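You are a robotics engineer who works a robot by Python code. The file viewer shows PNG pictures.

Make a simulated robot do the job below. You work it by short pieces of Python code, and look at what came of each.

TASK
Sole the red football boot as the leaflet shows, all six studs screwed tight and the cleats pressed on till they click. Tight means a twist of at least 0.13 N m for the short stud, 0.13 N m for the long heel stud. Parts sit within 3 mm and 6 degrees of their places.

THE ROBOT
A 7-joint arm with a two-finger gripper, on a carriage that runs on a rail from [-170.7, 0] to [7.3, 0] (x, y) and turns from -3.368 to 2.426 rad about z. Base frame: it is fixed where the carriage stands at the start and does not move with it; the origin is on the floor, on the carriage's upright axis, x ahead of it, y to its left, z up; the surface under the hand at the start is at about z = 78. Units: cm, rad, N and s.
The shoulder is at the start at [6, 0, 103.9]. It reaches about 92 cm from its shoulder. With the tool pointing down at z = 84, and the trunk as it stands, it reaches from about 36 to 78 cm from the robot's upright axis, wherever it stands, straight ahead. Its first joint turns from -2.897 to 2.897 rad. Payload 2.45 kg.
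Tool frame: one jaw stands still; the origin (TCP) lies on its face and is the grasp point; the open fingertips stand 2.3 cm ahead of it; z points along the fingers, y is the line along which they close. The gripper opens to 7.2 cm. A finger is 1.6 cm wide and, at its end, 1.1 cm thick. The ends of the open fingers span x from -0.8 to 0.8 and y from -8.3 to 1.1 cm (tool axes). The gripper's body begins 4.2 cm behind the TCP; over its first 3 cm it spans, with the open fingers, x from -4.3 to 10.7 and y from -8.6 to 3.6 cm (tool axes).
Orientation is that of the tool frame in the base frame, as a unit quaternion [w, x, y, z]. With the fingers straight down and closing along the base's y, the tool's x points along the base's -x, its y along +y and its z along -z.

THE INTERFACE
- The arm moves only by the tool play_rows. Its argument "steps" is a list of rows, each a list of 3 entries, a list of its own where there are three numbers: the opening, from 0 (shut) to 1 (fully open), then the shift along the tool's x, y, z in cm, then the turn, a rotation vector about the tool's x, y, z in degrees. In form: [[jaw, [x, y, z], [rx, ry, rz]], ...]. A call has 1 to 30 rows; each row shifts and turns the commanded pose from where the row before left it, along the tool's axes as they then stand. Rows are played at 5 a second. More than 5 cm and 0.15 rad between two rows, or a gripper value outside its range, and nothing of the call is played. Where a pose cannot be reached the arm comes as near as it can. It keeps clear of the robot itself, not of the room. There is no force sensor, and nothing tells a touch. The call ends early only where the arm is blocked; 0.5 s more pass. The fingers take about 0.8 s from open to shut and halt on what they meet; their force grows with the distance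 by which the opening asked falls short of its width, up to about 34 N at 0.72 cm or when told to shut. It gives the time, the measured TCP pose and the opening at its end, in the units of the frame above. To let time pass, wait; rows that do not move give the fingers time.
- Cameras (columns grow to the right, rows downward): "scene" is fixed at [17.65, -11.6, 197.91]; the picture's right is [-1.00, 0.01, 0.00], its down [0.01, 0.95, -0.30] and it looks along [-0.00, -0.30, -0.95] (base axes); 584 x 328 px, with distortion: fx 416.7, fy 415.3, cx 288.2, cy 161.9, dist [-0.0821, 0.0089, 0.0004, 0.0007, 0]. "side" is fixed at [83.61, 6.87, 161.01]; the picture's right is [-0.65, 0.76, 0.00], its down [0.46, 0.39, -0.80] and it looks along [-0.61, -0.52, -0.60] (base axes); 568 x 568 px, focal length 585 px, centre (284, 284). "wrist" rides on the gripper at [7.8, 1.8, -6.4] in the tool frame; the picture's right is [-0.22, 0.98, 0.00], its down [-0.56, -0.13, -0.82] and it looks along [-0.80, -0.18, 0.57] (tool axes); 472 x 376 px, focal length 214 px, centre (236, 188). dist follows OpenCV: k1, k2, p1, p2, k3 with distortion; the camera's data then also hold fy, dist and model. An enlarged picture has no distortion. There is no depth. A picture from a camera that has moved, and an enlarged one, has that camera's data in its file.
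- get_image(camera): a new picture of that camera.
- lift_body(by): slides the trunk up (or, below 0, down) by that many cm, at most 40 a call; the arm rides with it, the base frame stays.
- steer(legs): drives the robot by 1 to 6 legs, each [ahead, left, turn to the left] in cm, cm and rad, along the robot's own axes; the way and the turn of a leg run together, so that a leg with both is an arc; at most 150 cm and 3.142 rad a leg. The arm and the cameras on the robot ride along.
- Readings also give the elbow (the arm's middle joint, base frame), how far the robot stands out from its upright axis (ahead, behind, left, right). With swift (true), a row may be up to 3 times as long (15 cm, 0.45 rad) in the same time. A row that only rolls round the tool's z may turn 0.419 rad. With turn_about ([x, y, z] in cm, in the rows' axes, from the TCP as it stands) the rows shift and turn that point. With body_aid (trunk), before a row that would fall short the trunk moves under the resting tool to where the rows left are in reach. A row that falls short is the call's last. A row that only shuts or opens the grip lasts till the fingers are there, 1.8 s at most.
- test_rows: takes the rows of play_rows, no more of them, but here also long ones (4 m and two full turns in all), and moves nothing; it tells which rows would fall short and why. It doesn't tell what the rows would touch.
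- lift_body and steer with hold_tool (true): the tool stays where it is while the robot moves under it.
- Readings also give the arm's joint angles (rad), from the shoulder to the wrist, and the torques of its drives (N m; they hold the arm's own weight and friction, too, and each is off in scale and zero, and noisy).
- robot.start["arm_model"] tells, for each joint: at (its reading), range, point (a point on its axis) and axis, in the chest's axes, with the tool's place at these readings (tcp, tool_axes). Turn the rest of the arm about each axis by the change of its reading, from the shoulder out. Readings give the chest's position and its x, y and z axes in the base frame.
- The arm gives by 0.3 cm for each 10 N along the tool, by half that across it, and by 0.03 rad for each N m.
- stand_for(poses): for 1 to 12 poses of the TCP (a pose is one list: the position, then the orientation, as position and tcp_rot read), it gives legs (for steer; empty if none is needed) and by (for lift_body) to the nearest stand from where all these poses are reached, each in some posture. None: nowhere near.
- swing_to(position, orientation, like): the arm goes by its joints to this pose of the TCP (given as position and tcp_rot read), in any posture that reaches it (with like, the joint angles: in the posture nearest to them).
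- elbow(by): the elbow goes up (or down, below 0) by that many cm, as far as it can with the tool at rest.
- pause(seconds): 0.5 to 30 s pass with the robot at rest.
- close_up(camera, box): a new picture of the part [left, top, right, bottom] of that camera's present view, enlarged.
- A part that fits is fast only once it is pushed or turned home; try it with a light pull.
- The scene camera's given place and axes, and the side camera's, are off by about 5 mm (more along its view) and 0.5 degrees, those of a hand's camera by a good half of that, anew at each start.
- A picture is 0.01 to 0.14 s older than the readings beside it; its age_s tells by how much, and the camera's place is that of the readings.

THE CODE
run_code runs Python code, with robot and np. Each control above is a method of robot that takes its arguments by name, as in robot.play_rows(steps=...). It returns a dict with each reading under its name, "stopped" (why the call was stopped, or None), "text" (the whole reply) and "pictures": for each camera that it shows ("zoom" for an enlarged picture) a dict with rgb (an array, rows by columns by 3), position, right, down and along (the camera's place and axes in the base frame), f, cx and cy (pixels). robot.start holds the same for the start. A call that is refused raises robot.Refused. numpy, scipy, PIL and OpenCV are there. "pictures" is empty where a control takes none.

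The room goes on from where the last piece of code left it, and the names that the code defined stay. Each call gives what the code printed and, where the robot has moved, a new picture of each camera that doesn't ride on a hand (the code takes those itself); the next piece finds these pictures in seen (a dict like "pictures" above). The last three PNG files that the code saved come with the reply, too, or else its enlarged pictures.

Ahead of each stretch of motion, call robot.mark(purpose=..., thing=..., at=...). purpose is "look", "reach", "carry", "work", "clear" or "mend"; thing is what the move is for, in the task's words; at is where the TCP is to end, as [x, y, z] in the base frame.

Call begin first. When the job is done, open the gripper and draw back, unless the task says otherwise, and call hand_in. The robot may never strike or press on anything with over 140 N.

Request:
begin()

```text
The code runs in /workdir/runs/start0.
t: 0.0
position: [-8.77, -26.24, 125.39]
tcp_rot: [0.0, 0.0, 1.0, 0.0]
width: 7.19
joint angles: [0.572, -0.471, -0.995, 1.874, -0.984, 1.868, -2.093]
joint torques: [0.42, 5.91, 4.11, -9.43, -0.09, -0.25, 0.09]
elbow: [-9.29, 6.18, 141.05]
trunk travel left (down, up): [-52.2, 6.8]
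robot x, y, heading: [0.01, 0.02, 0.003]
stands out: [28.3, 191.7, 21.9, 34.9]
chest position: [-0.02, 0.08, 103.95]
chest axes: [[1.0, 0.0, 0.0], [0.0, 1.0, 0.0], [0.0, 0.0, 1.0]]
at 0 s; pictures: scene, side
```

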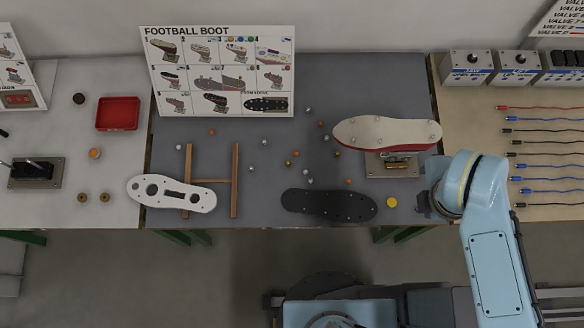

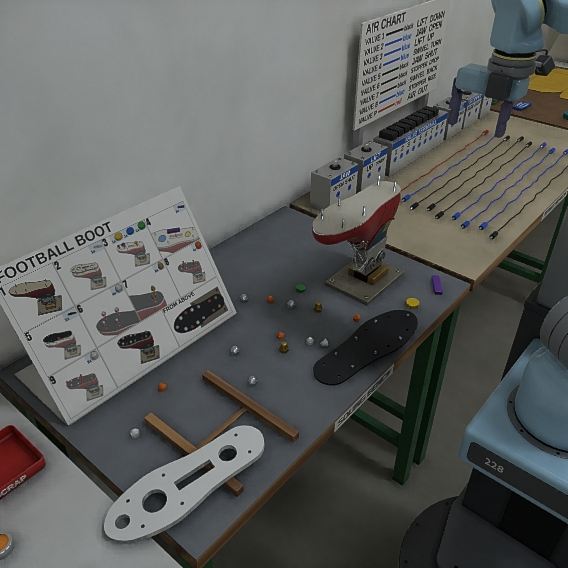

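```python
import numpy as np
from PIL import Image
print(robot.start.keys())
print(robot.start['arm_model'])
def save(p,name,scale=1):
    im=Image.fromarray(p['rgb'].astype('uint8'))
    if scale!=1: im=im.resize((int(im.width*scale),int(im.height*scale)),Image.LANCZOS)
    im.save(name)
r=robot.close_up(camera='scene',box=[135,20,305,120])
print(r['text']); print({k:v for k,v in r['pictures']['zoom'].items() if k!='rgb'}, r['pictures']['zoom']['rgb'].shape)
save(r['pictures']['zoom'],'a.png')
r=robot.close_up(camera='side',box=[0,180,245,425])
save(r['pictures']['zoom'],'b.png')
print(r['pictures']['zoom']['rgb'].shape)
```

```text
dict_keys(['stopped', 'text', 't', 'position', 'tcp_rot', 'width', 'joint angles', 'joint torques', 'elbow', 'trunk travel left (down, up)', 'robot x, y, heading', 'stands out', 'chest position', 'chest axes', 'pictures', 'arm_model'])
{'at': [0.57177, -0.47037, -0.99431, 1.87483, -0.98384, 1.86733, -2.09317], 'range': [[-2.86234, 2.86234], [-1.46608, 2.05949], [-2.56563, 2.56563], [0.03491, 2.56563], [-2.86234, 2.86234], [-2.86234, 2.86234], [-3.00197, 3.00197]], 'point': [[6.0, 0.0, -16.84], [6.0, 0.0, 0.0], [1.36, 2.99, 10.85], [-9.64, 6.25, 37.13], [-10.35, -4.3, 40.34], [-8.78, -26.28, 39.66], [-8.78, -26.28, 32.66]], 'axis': [[0.0, 0.0, -1.0], [0.5412, 0.8409, 0.0], [-0.3811, 0.2453, 0.8914], [0.9234, 0.0539, 0.38], [0.071, -0.997, -0.0311], [0.7503, -0.4326, -0.4999], [0.0004, 0.0, -1.0]], 'slides': [False, False, False, False, False, False, False], 'tcp': [-8.78, -26.28, 21.5], 'tool_axes': [[-1.0, 0.0008, -0.0004], [0.0008, 1.0, 0.0], [0.0004, 0.0, -1.0]]}
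3.16 times; it has an f, cx and cy of its own
{'position': array([ 17.65, -11.6 , 197.91]), 'right': array([-0.9999,  0.0142,  0.    ]), 'down': array([ 0.0135,  0.9532, -0.3019]), 'along': array([-0.0043, -0.3019, -0.9533]), 'f': 1317.5, 'cx': 512.7, 'cy': 460.3, 'age_s': 0.026} (327, 584, 3)
(568, 568, 3)
at 0 s; pictures: a.png, b.png
```

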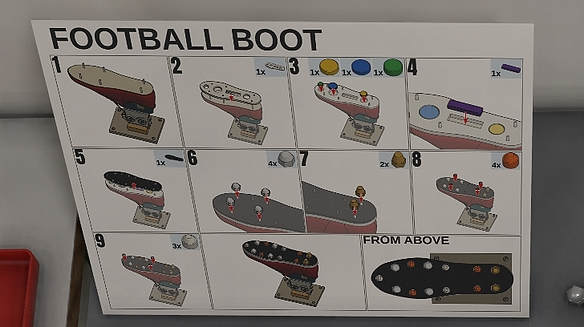

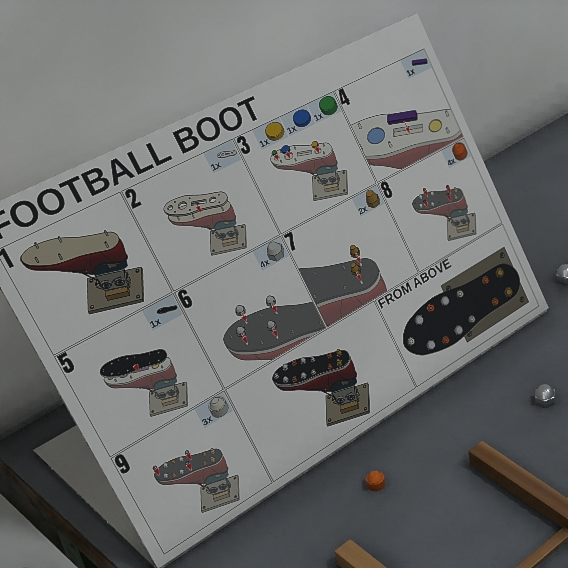

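```python
def zoom(cam,box,name=None,scale=1):
    r=robot.close_up(camera=cam,box=box)
    p=r['pictures']['zoom']
    if name: save(p,name,scale)
    return p
z1=zoom('scene',[146,33,226,78],'a.png',2)
z2=zoom('scene',[215,33,295,78],'b.png',2)
z3=zoom('scene',[215,73,295,118],'c.png',2)
```

```text
at 0 s; pictures: a.png, b.png, c.png
```

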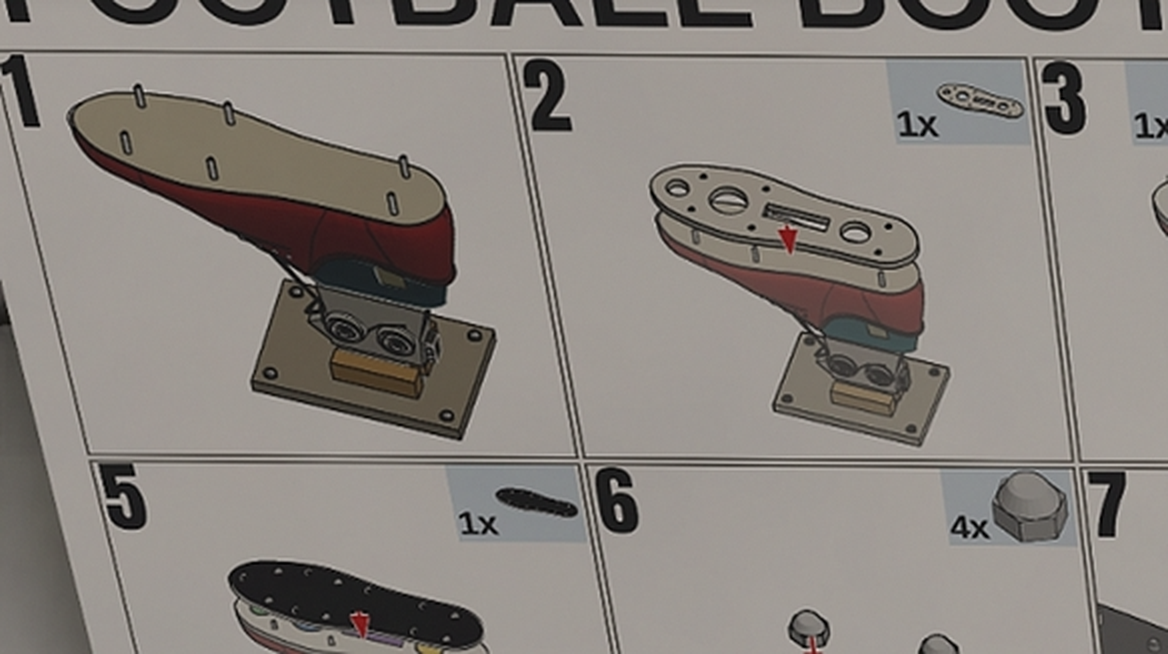

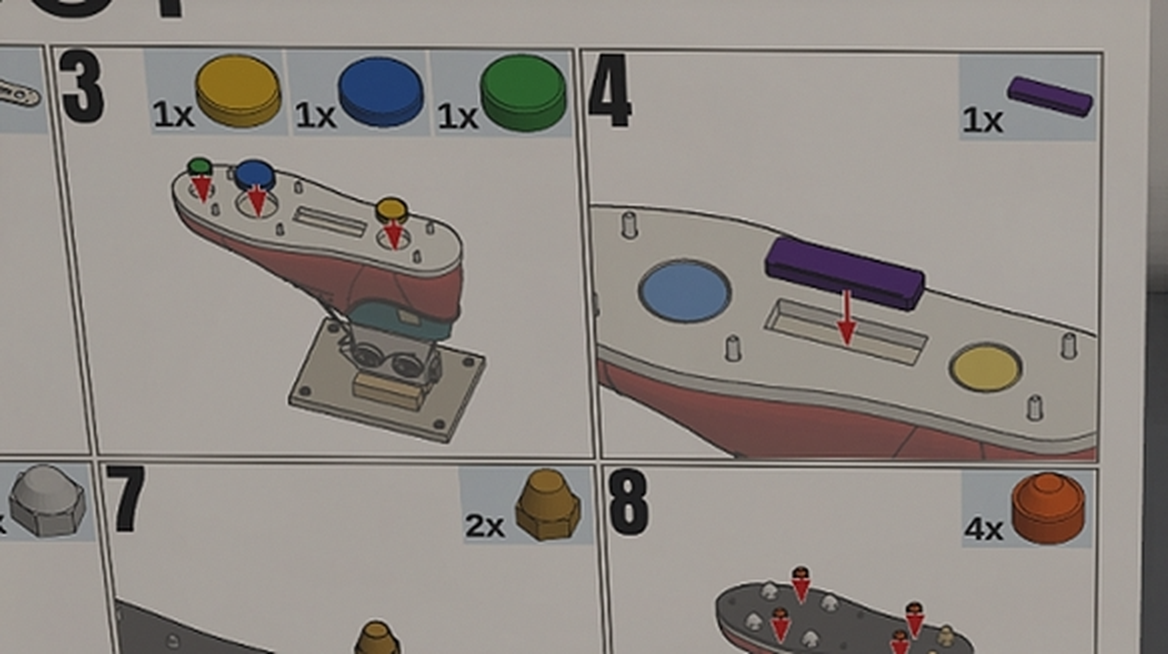

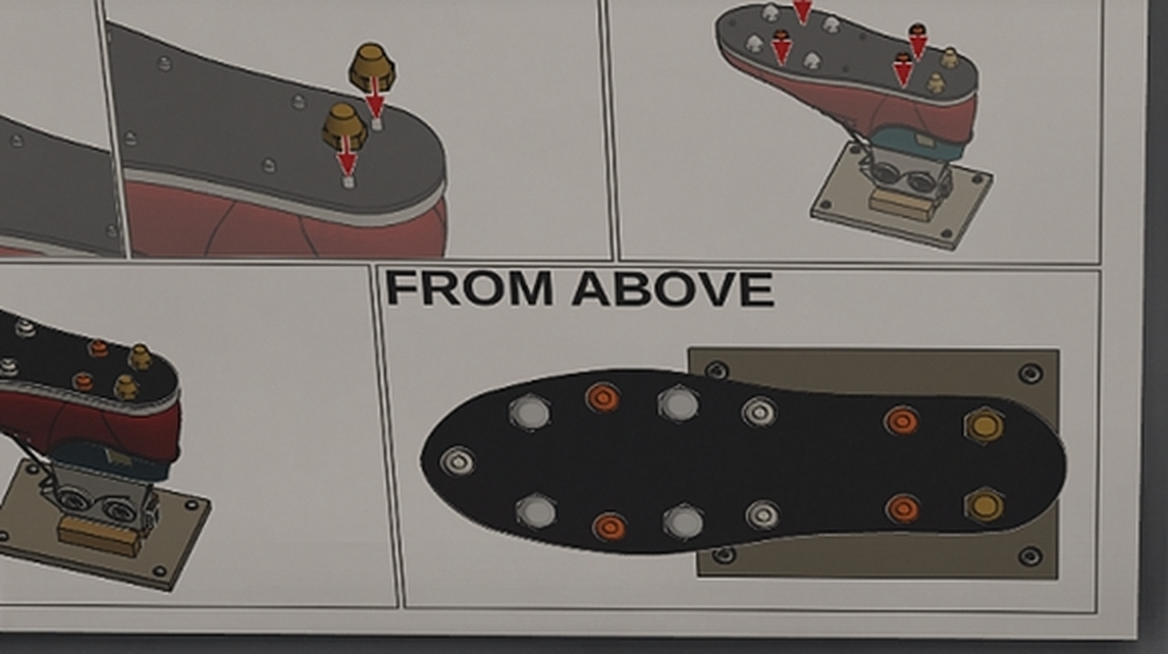

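```python
z1=zoom('side',[110,195,205,290],'a.png',1.6)
z2=zoom('side',[140,255,235,350],'b.png',1.6)
z3=zoom('side',[50,280,170,400],'c.png',1.6)
```

```text
at 0 s; pictures: a.png, b.png, c.png
```

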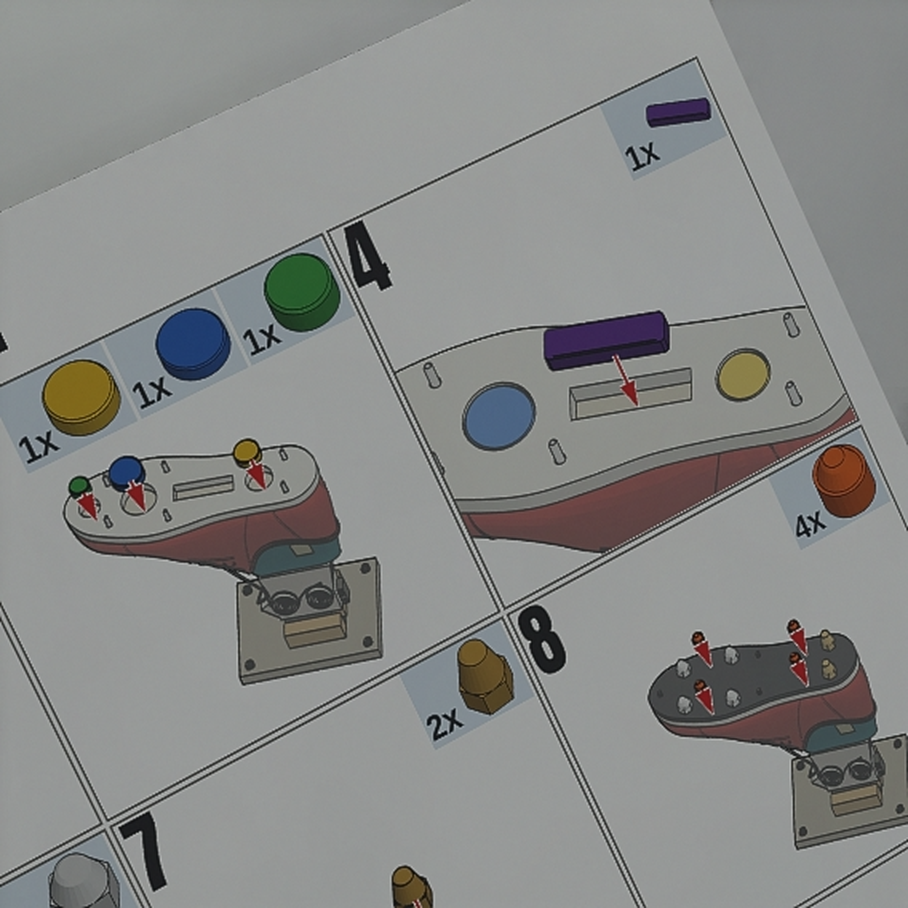

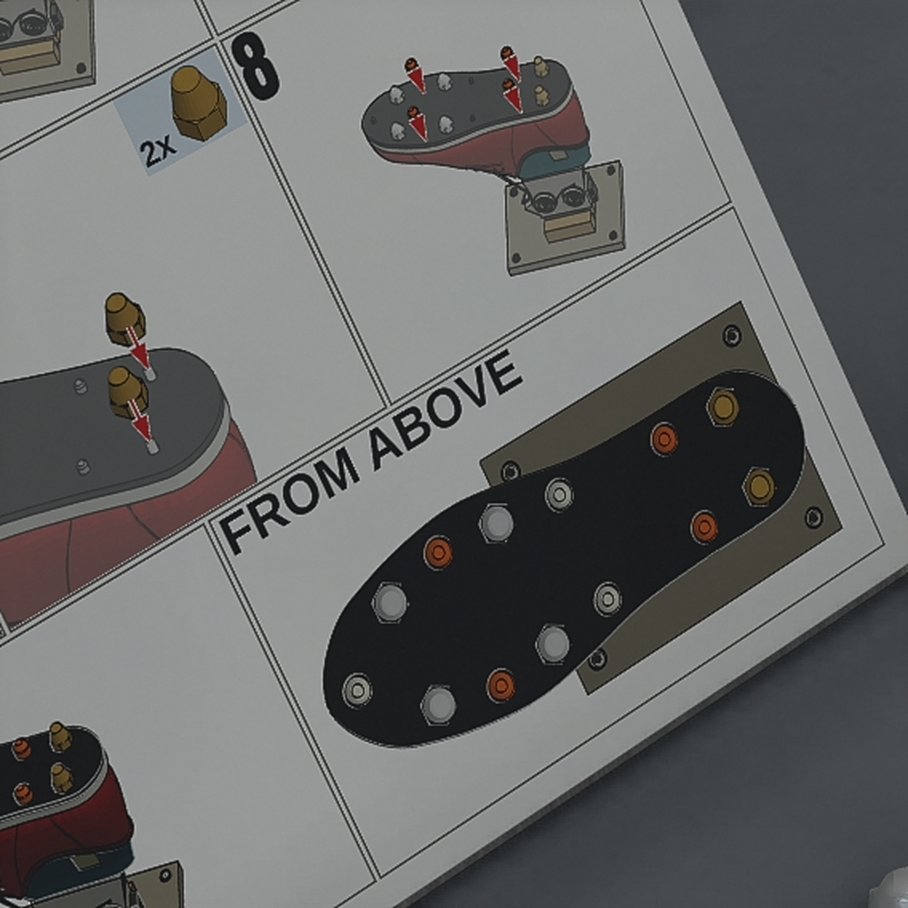

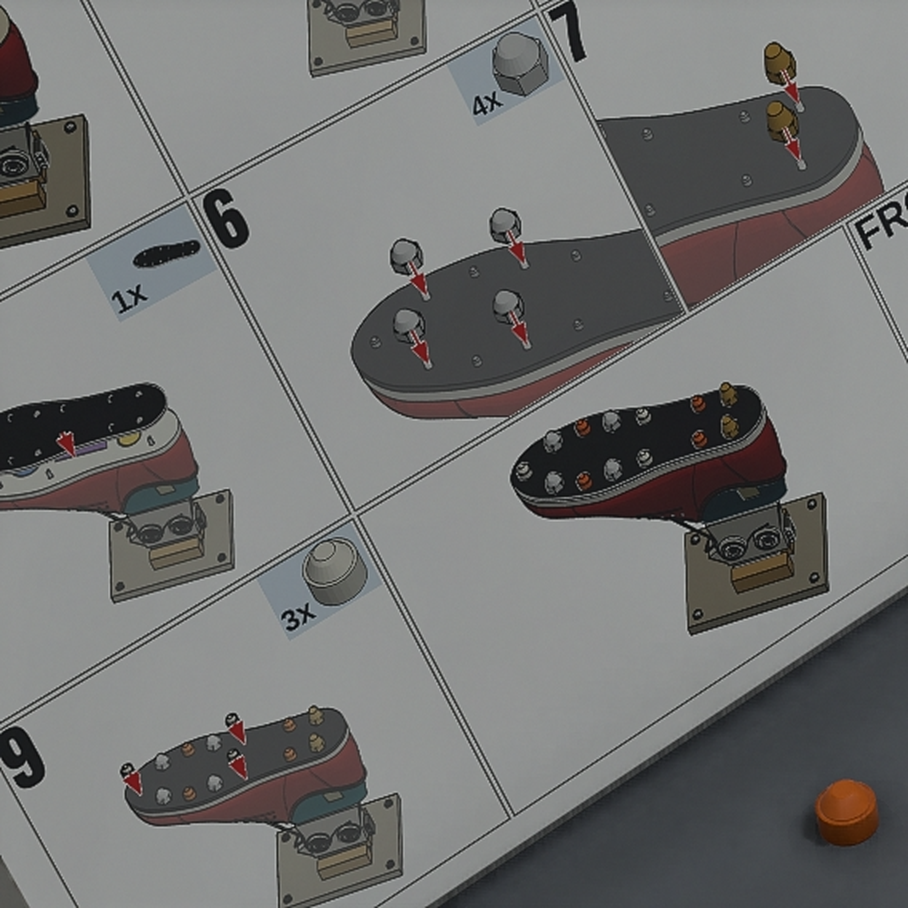

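```python
z1=zoom('scene',[255,95,355,195],'a.png',2)
z2=zoom('scene',[320,100,460,230],'b.png',2)
z3=zoom('scene',[115,115,275,230],'c.png',2)
```

```text
at 0 s; pictures: a.png, b.png, c.png
```

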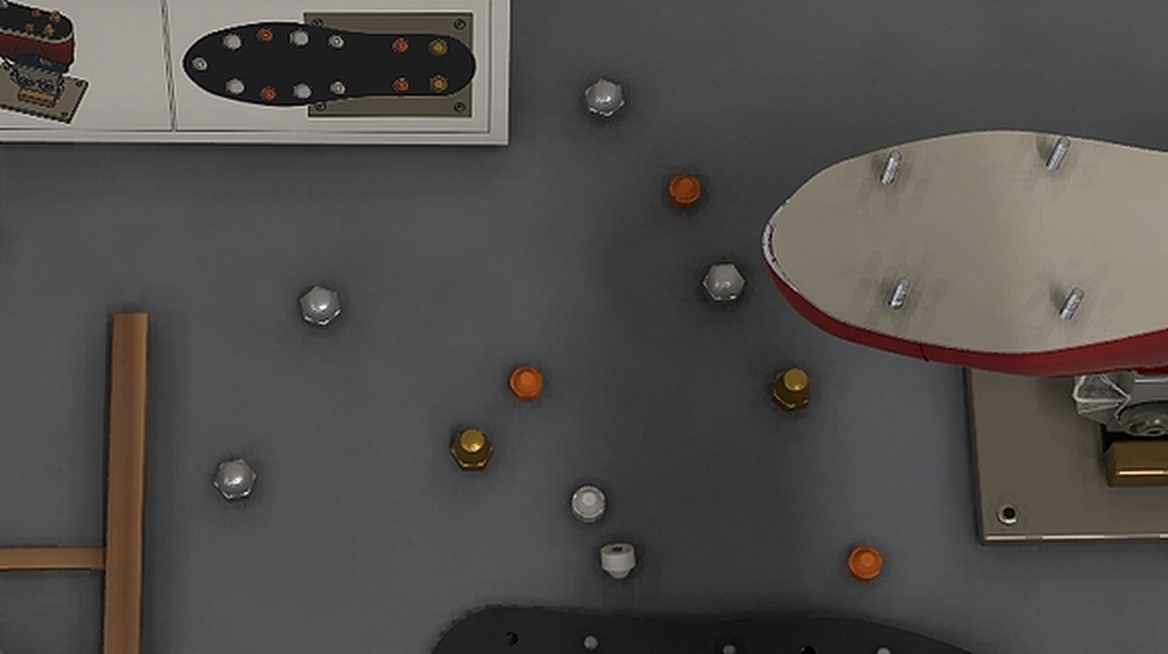

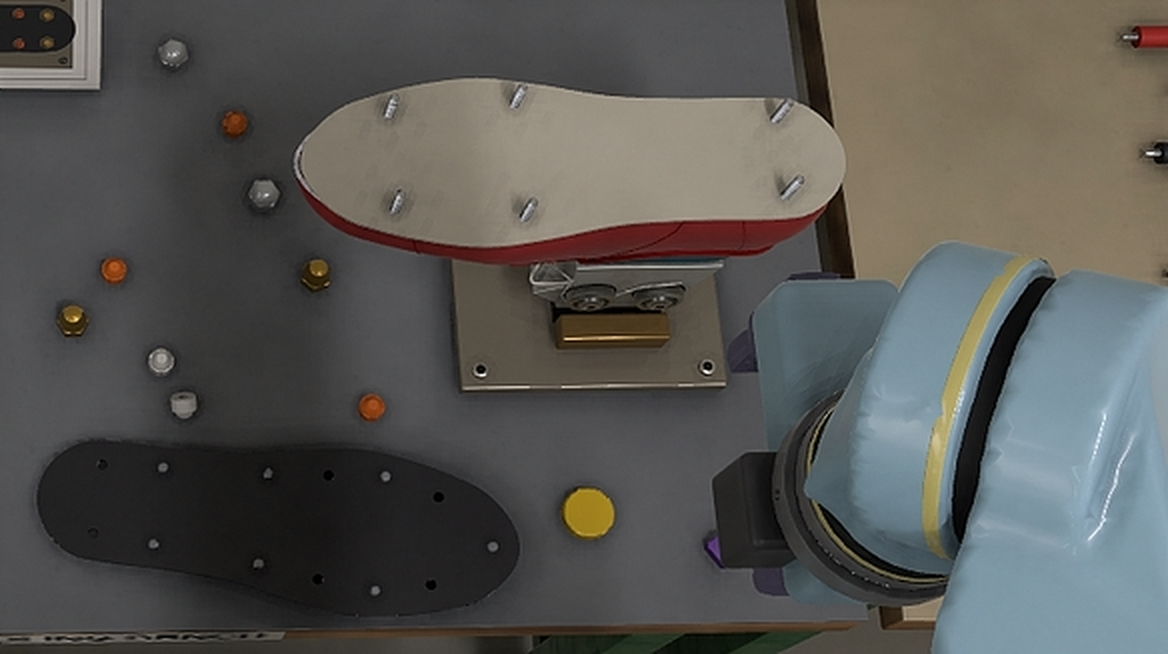

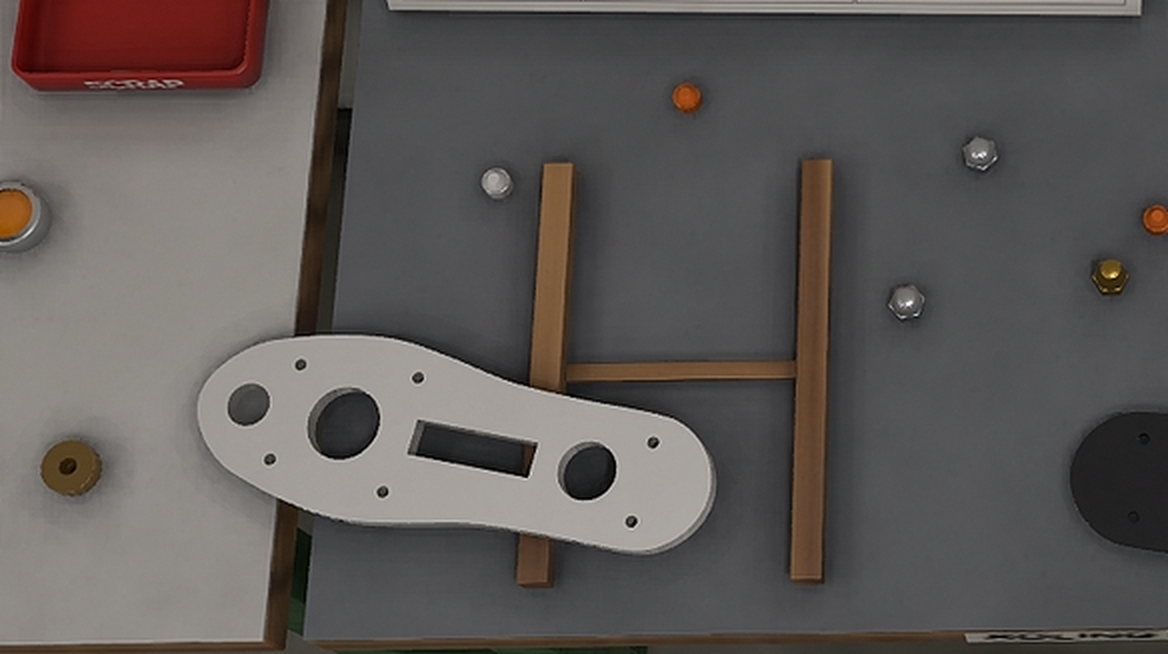

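```python
z1=zoom('side',[220,265,370,415],'a.png',1.8)
z2=zoom('side',[295,160,455,320],'b.png',1.8)
z3=zoom('side',[90,350,310,568],'c.png',1.8)
```

```text
at 0 s; pictures: a.png, b.png, c.png
```

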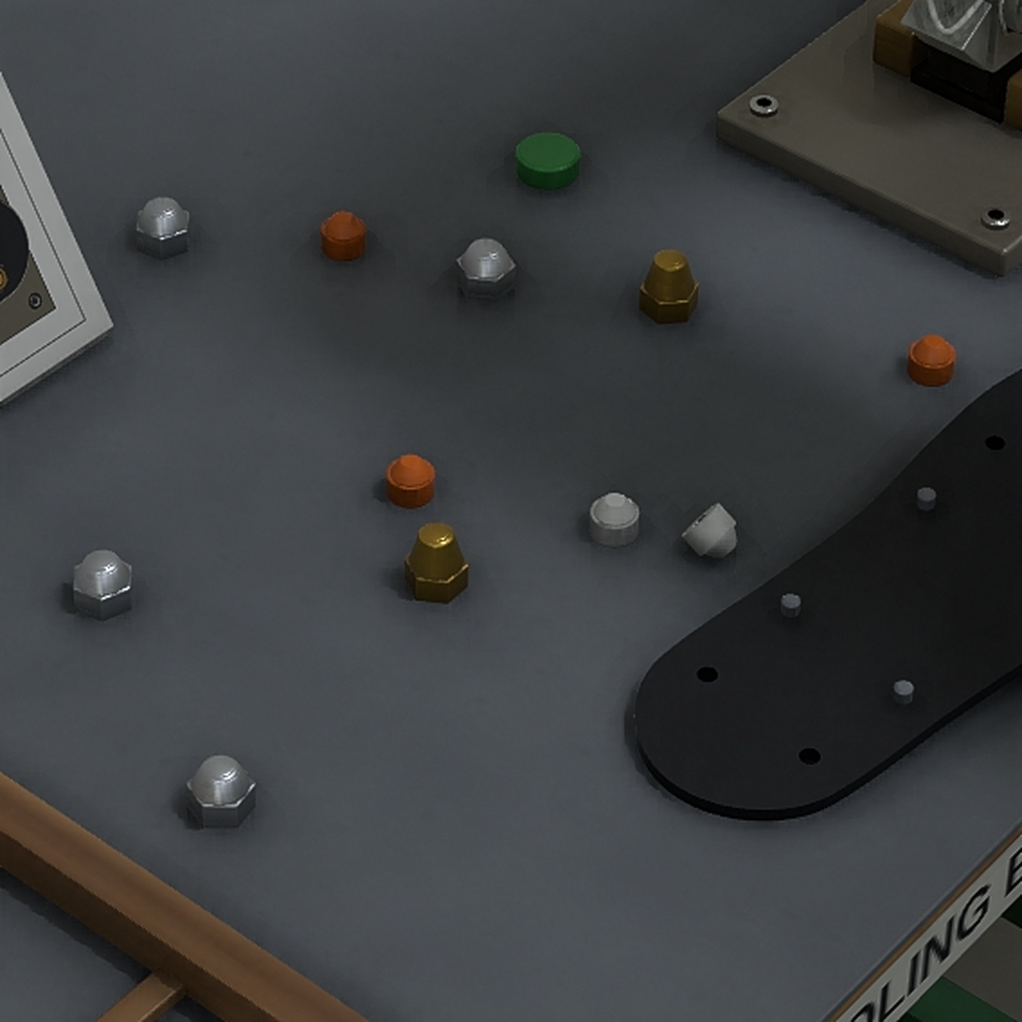

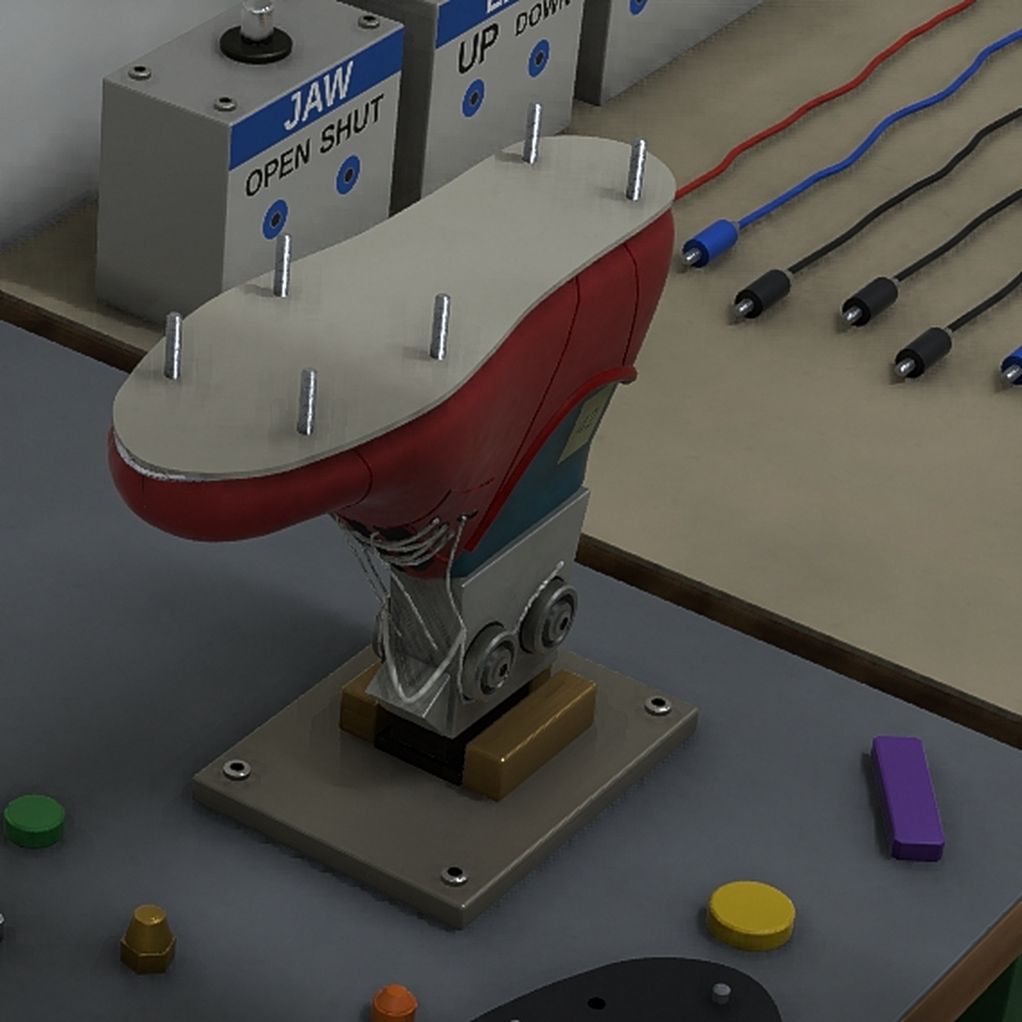

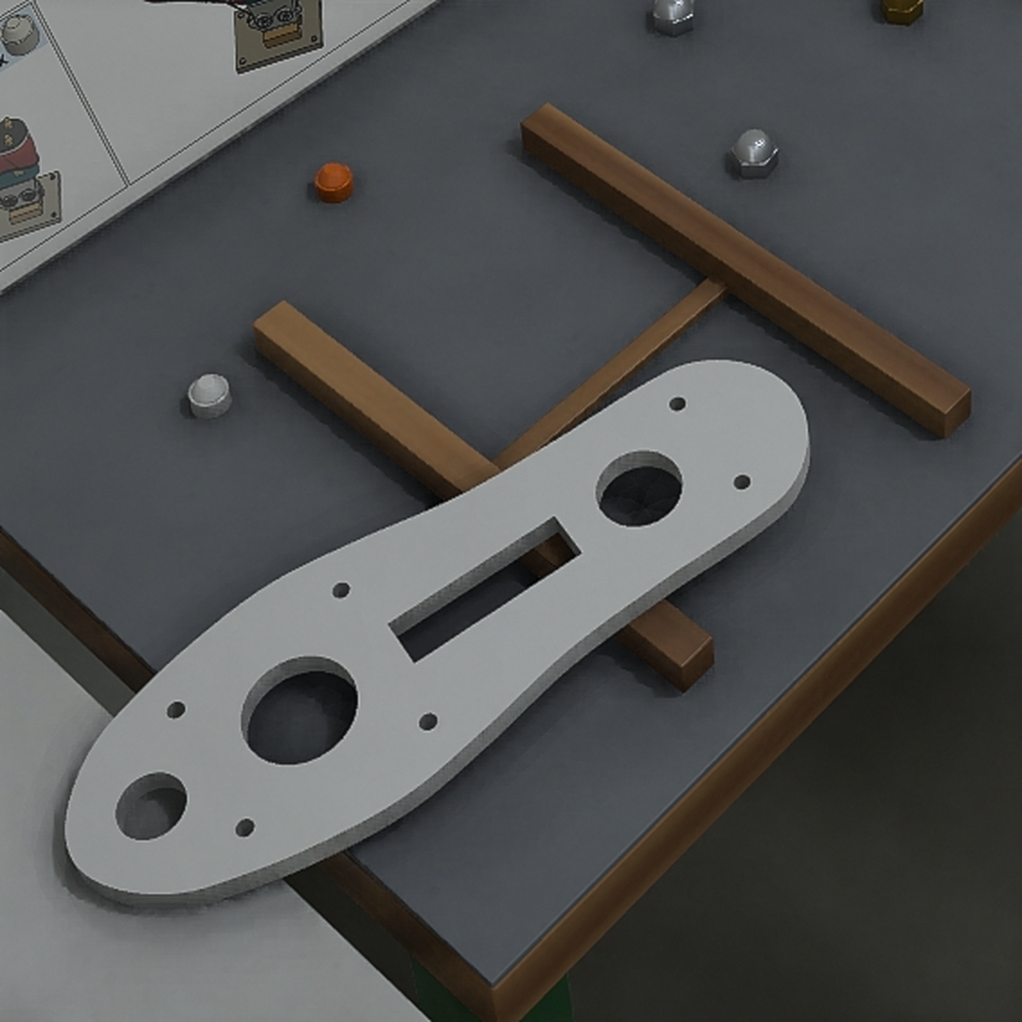

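```python
r=robot.get_image(camera='wrist'); print(r['text'])
w=r['pictures']['wrist']; print({k:v for k,v in w.items() if k!='rgb'})
save(w,'a.png',2)
for c in ['scene','side']:
    print({k:v for k,v in robot.start['pictures'][c].items() if k!='rgb'})
save(robot.start['pictures']['scene'],'b.png',2.5)
z=zoom('side',[440,40,568,168],'c.png',1.5)
```

```text
taken
{'position': array([-16.64, -24.7 , 131.7 ]), 'right': array([ 0.2187,  0.9758, -0.001 ]), 'down': array([ 0.559 , -0.1246,  0.8197]), 'along': array([ 0.7997, -0.1798, -0.5727]), 'f': 214.0, 'cx': 236.0, 'cy': 188.0, 'age_s': 0.03}
{'position': array([ 17.65, -11.6 , 197.91]), 'right': array([-0.9999,  0.0142,  0.    ]), 'down': array([ 0.0135,  0.9532, -0.3019]), 'along': array([-0.0043, -0.3019, -0.9533]), 'f': 416.7, 'cx': 288.2, 'cy': 161.9, 'fy': 415.3, 'dist': array([-0.0821,  0.0089,  0.0004,  0.0007,  0.    ]), 'model': 'radial', 'age_s': 0.026}
{'position': array([ 83.61,   6.87, 161.01]), 'right': array([-0.6466,  0.7628,  0.    ]), 'down': array([ 0.4587,  0.3889, -0.7989]), 'along': array([-0.6094, -0.5166, -0.6014]), 'f': 585.0, 'cx': 284.0, 'cy': 284.0, 'age_s': 0.038}
at 0 s; pictures: a.png, b.png, c.png
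```

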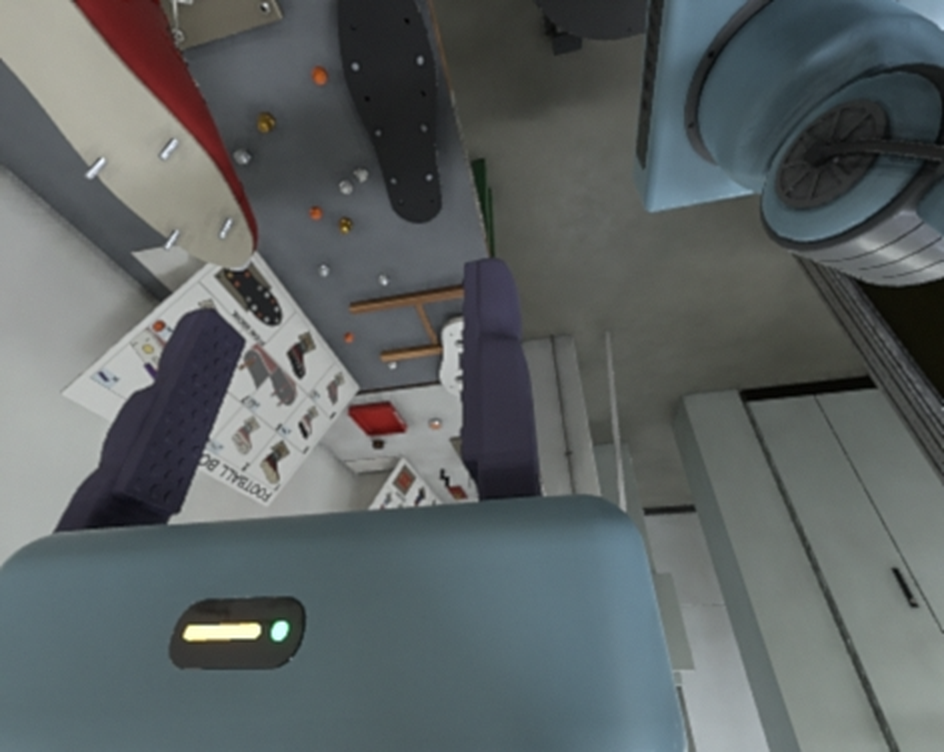

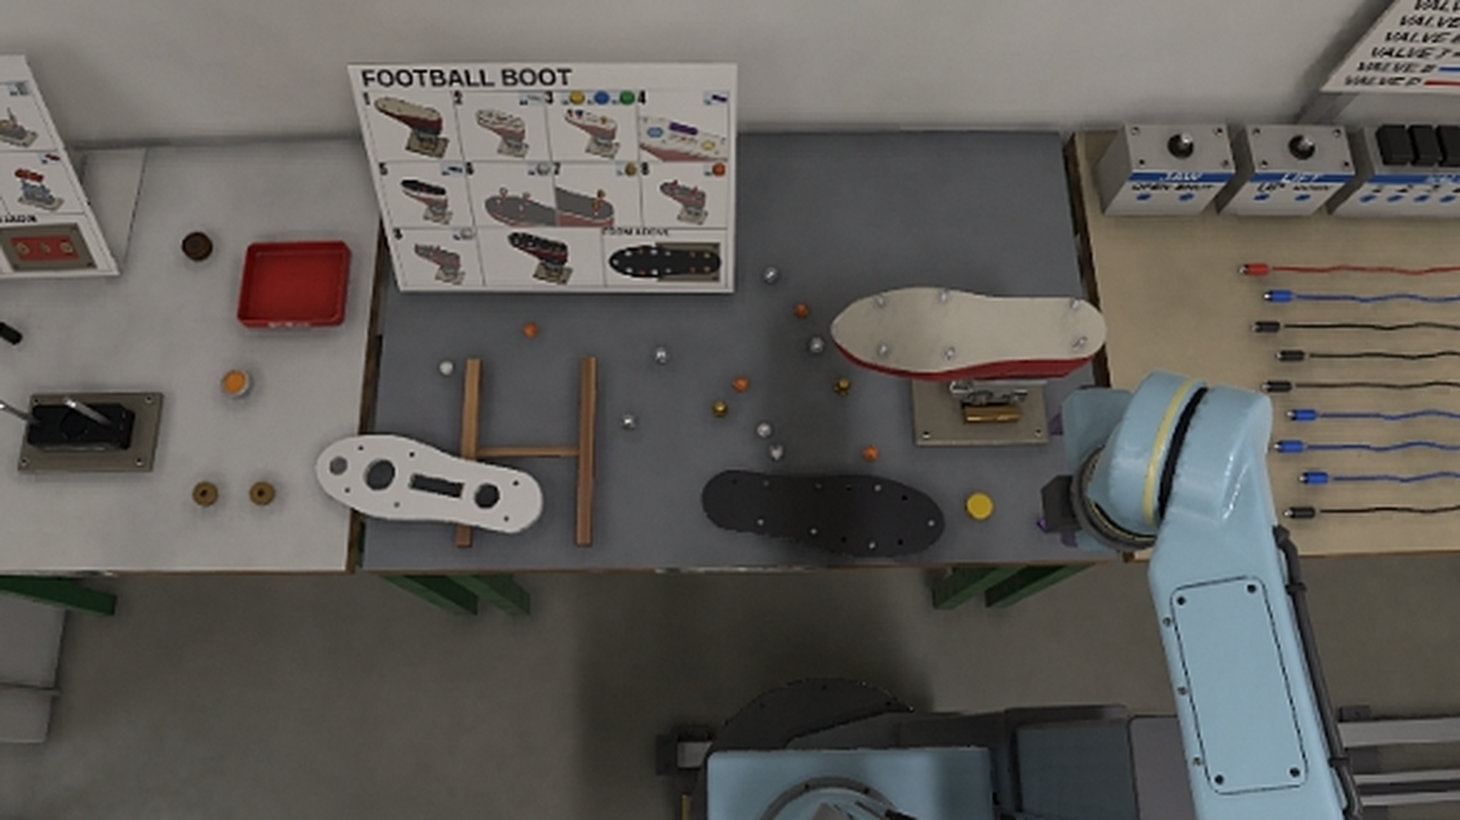

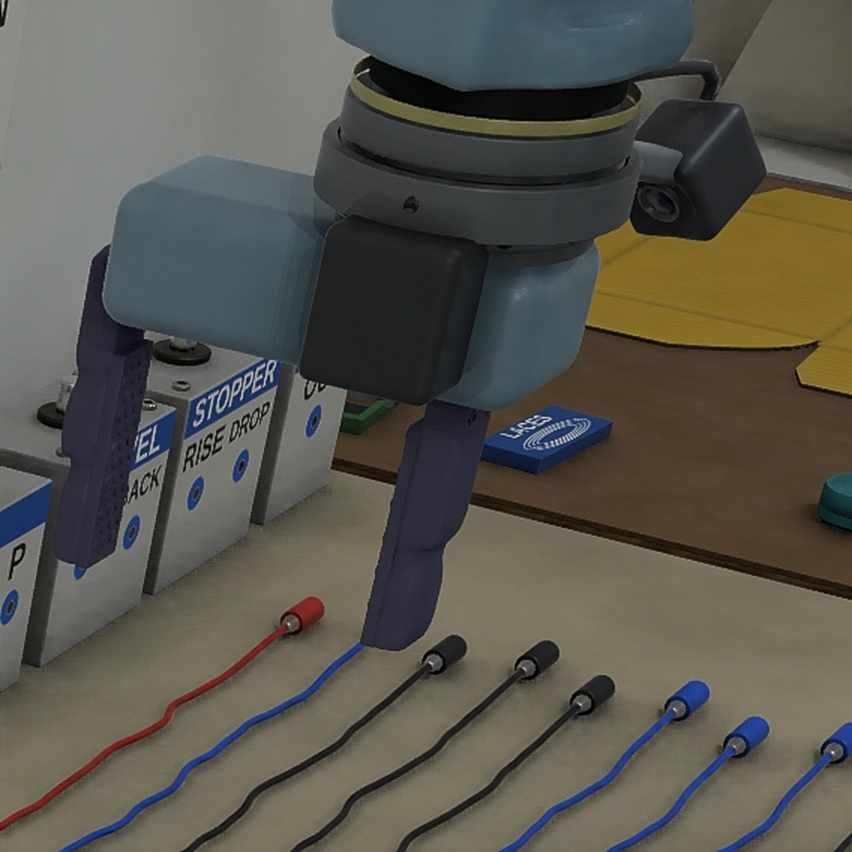

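```python
import cv2, pickle
from scipy.spatial.transform import Rotation as Rot
from scipy.optimize import least_squares
def ray(p,u,v):
    if 'dist' in p and p.get('dist') is not None:
        K=np.array([[p['f'],0,p['cx']],[0,p.get('fy',p['f']),p['cy']],[0,0,1]])
        x,y=cv2.undistortPoints(np.array([[[u,v]]],float),K,np.array(p['dist'],float))[0,0]
    else:
        x=(u-p['cx'])/p['f']; y=(v-p['cy'])/p['f']
    d=x*np.array(p['right'])+y*np.array(p['down'])+np.array(p['along'])
    return np.array(p['position'],float), d/np.linalg.norm(d)
def onz(p,u,v,z):
    o,d=ray(p,u,v); return o+d*(z-o[2])/d[2]
def tri(*rays):
    A=np.zeros((3,3));b=np.zeros(3)
    for o,d in rays:
        M=np.eye(3)-np.outer(d,d);A+=M;b+=M@o
    X=np.linalg.solve(A,b)
    return X,[float(np.linalg.norm(np.cross(X-o,d))) for o,d in rays]
def proj(p,X):
    X=np.atleast_2d(X)-np.array(p['position'])
    c=np.c_[X@p['right'],X@p['down'],X@p['along']]
    if 'dist' in p and p.get('dist') is not None:
        K=np.array([[p['f'],0,p['cx']],[0,p.get('fy',p['f']),p['cy']],[0,0,1]])
        return cv2.projectPoints(c,np.zeros(3),np.zeros(3),K,np.array(p['dist'],float))[0][:,0]
    return np.c_[p['cx']+p['f']*c[:,0]/c[:,2],p['cy']+p['f']*c[:,1]/c[:,2]]
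np.set_printoptions(precision=3,suppress=True,linewidth=160)
S0=robot.start['pictures']['scene']; D0=robot.start['pictures']['side']
zA=zoom('scene',[330,105,445,160],'a.png',2)
zB=zoom('side',[308,165,408,265],'b.png',2)
print({k:v for k,v in zA.items() if k!='rgb'});print({k:v for k,v in zB.items() if k!='rgb'})
```

```text
{'position': array([ 17.65, -11.6 , 197.91]), 'right': array([-1.   ,  0.014,  0.   ]), 'down': array([ 0.013,  0.953, -0.302]), 'along': array([-0.004, -0.302, -0.953]), 'f': 2081.5, 'cx': -209.1, 'cy': 312.8, 'age_s': 0.026}
{'position': array([ 83.61,   6.87, 161.01]), 'right': array([-0.647,  0.763,  0.   ]), 'down': array([ 0.459,  0.389, -0.799]), 'along': array([-0.609, -0.517, -0.601]), 'f': 3322.8, 'cx': -136.3, 'cy': 675.9, 'age_s': 0.038}
at 0 s; pictures: a.png, b.png
```

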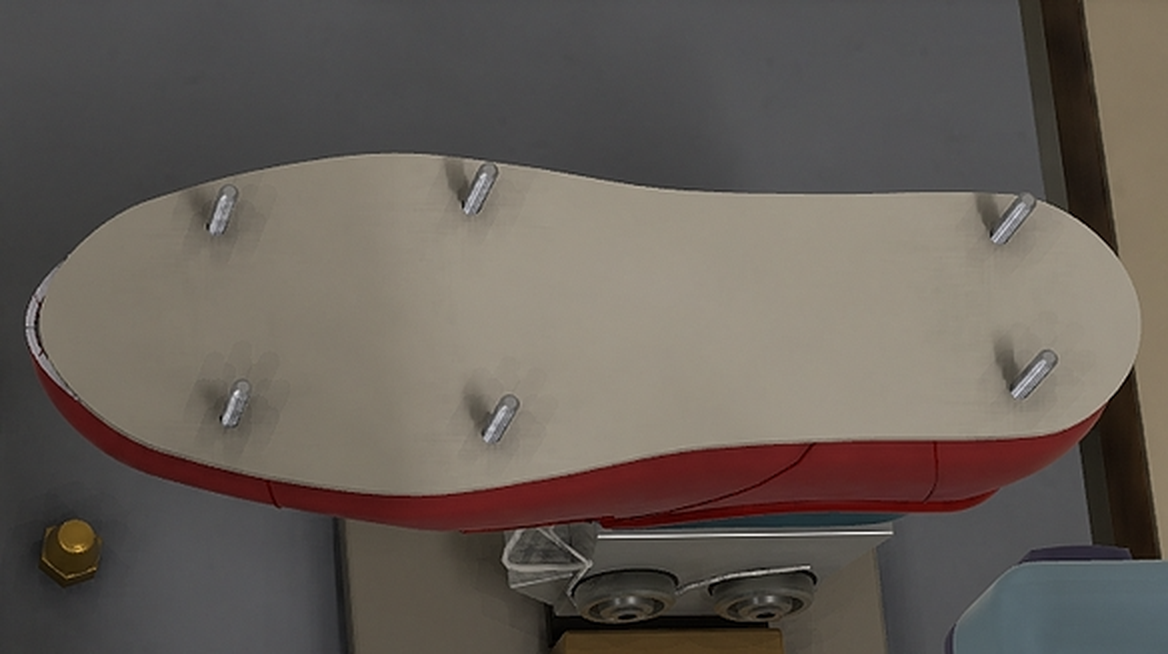

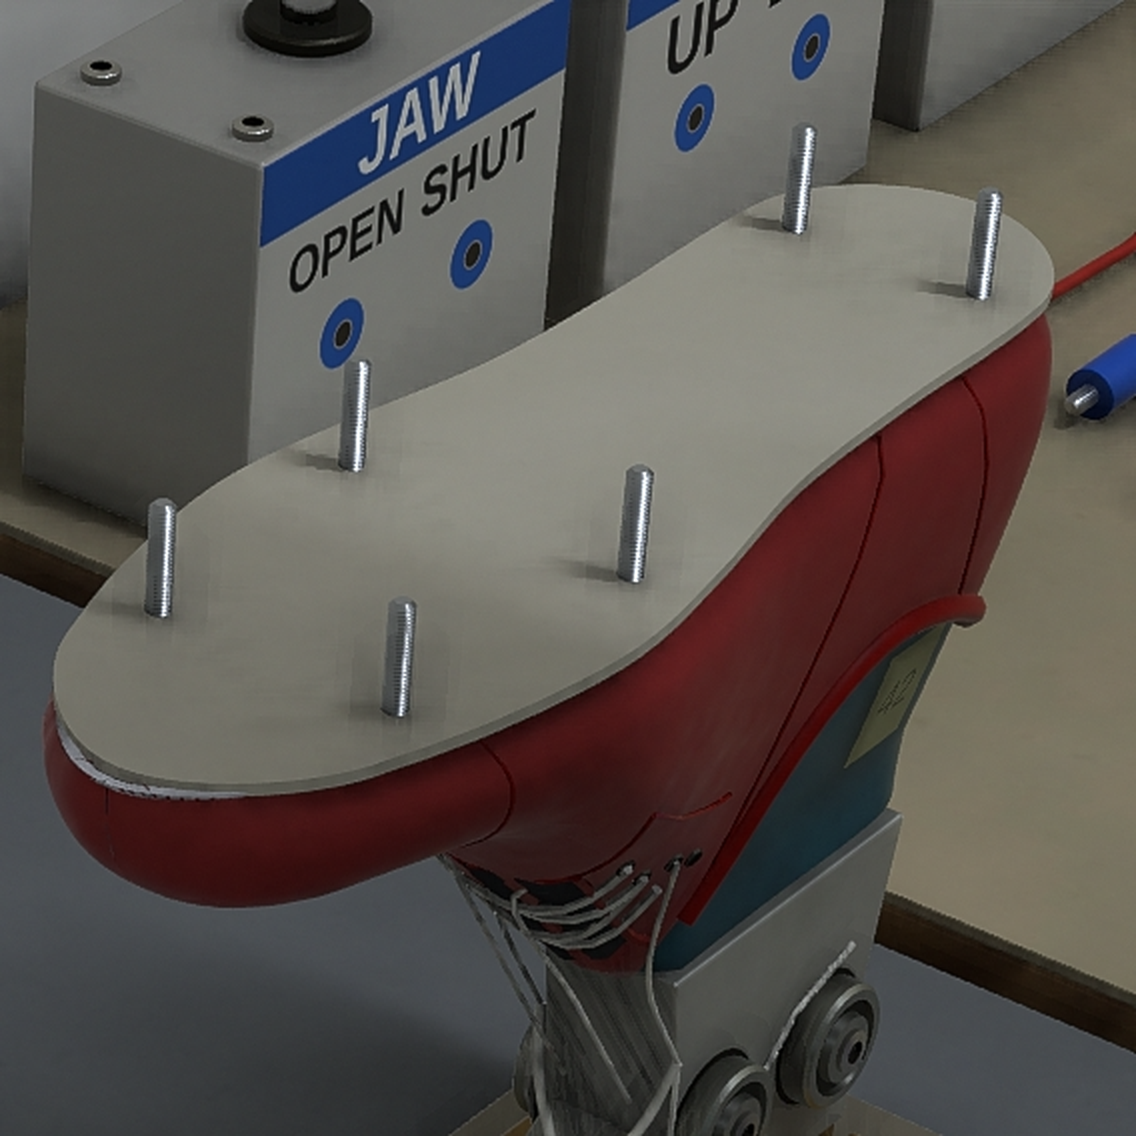

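```python
pa={'toeFar':((216,229),(228,192)),'toeNear':((229,420),(241,387)),'midFar':((473,207),(489,170)),'midNear':((491,436),(510,402)),'heelFar':((999,236),(1026,201)),'heelNear':((1020,391),(1047,357))}
pb={'toeFar':((158,610),(163,505)),'toeNear':((396,709),(403,604)),'midFar':((352,465),(358,364)),'midNear':((631,575),(640,470)),'heelFar':((795,227),(804,129)),'heelNear':((979,292),(990,194))}
for k in pa:
    for i in (0,1):
        X,e=tri(ray(zA,*np.array(pa[k][i])/2),ray(zB,*np.array(pb[k][i])/2)); print(k,i,X,np.round(e,2))
z1=zoom('scene',[120,168,222,222],'a.png',2)
z2=zoom('side',[98,418,272,552],'b.png',2)
z3=zoom('scene',[276,178,382,232],'c.png',2)
```

```text
toeFar 0 [  1.159 -52.8   100.893] [0.22 0.22]
toeFar 1 [  1.148 -52.852 103.001] [0.18 0.18]
toeNear 0 [  1.139 -47.664 100.884] [0.21 0.21]
toeNear 1 [  1.139 -47.713 102.968] [0.18 0.18]
midFar 0 [ -5.396 -53.344 100.795] [0.21 0.21]
midFar 1 [ -5.391 -53.401 102.874] [0.17 0.17]
midNear 0 [ -5.347 -47.175 100.836] [0.22 0.22]
midNear 1 [ -5.394 -47.257 102.925] [0.19 0.19]
heelFar 0 [-18.631 -52.363 100.746] [0.19 0.19]
heelFar 1 [-18.634 -52.41  102.828] [0.18 0.18]
heelNear 0 [-18.661 -48.202 100.745] [0.21 0.21]
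heelNear 1 [-18.667 -48.274 102.804] [0.18 0.18]
at 0 s; pictures: a.png, b.png, c.png
```

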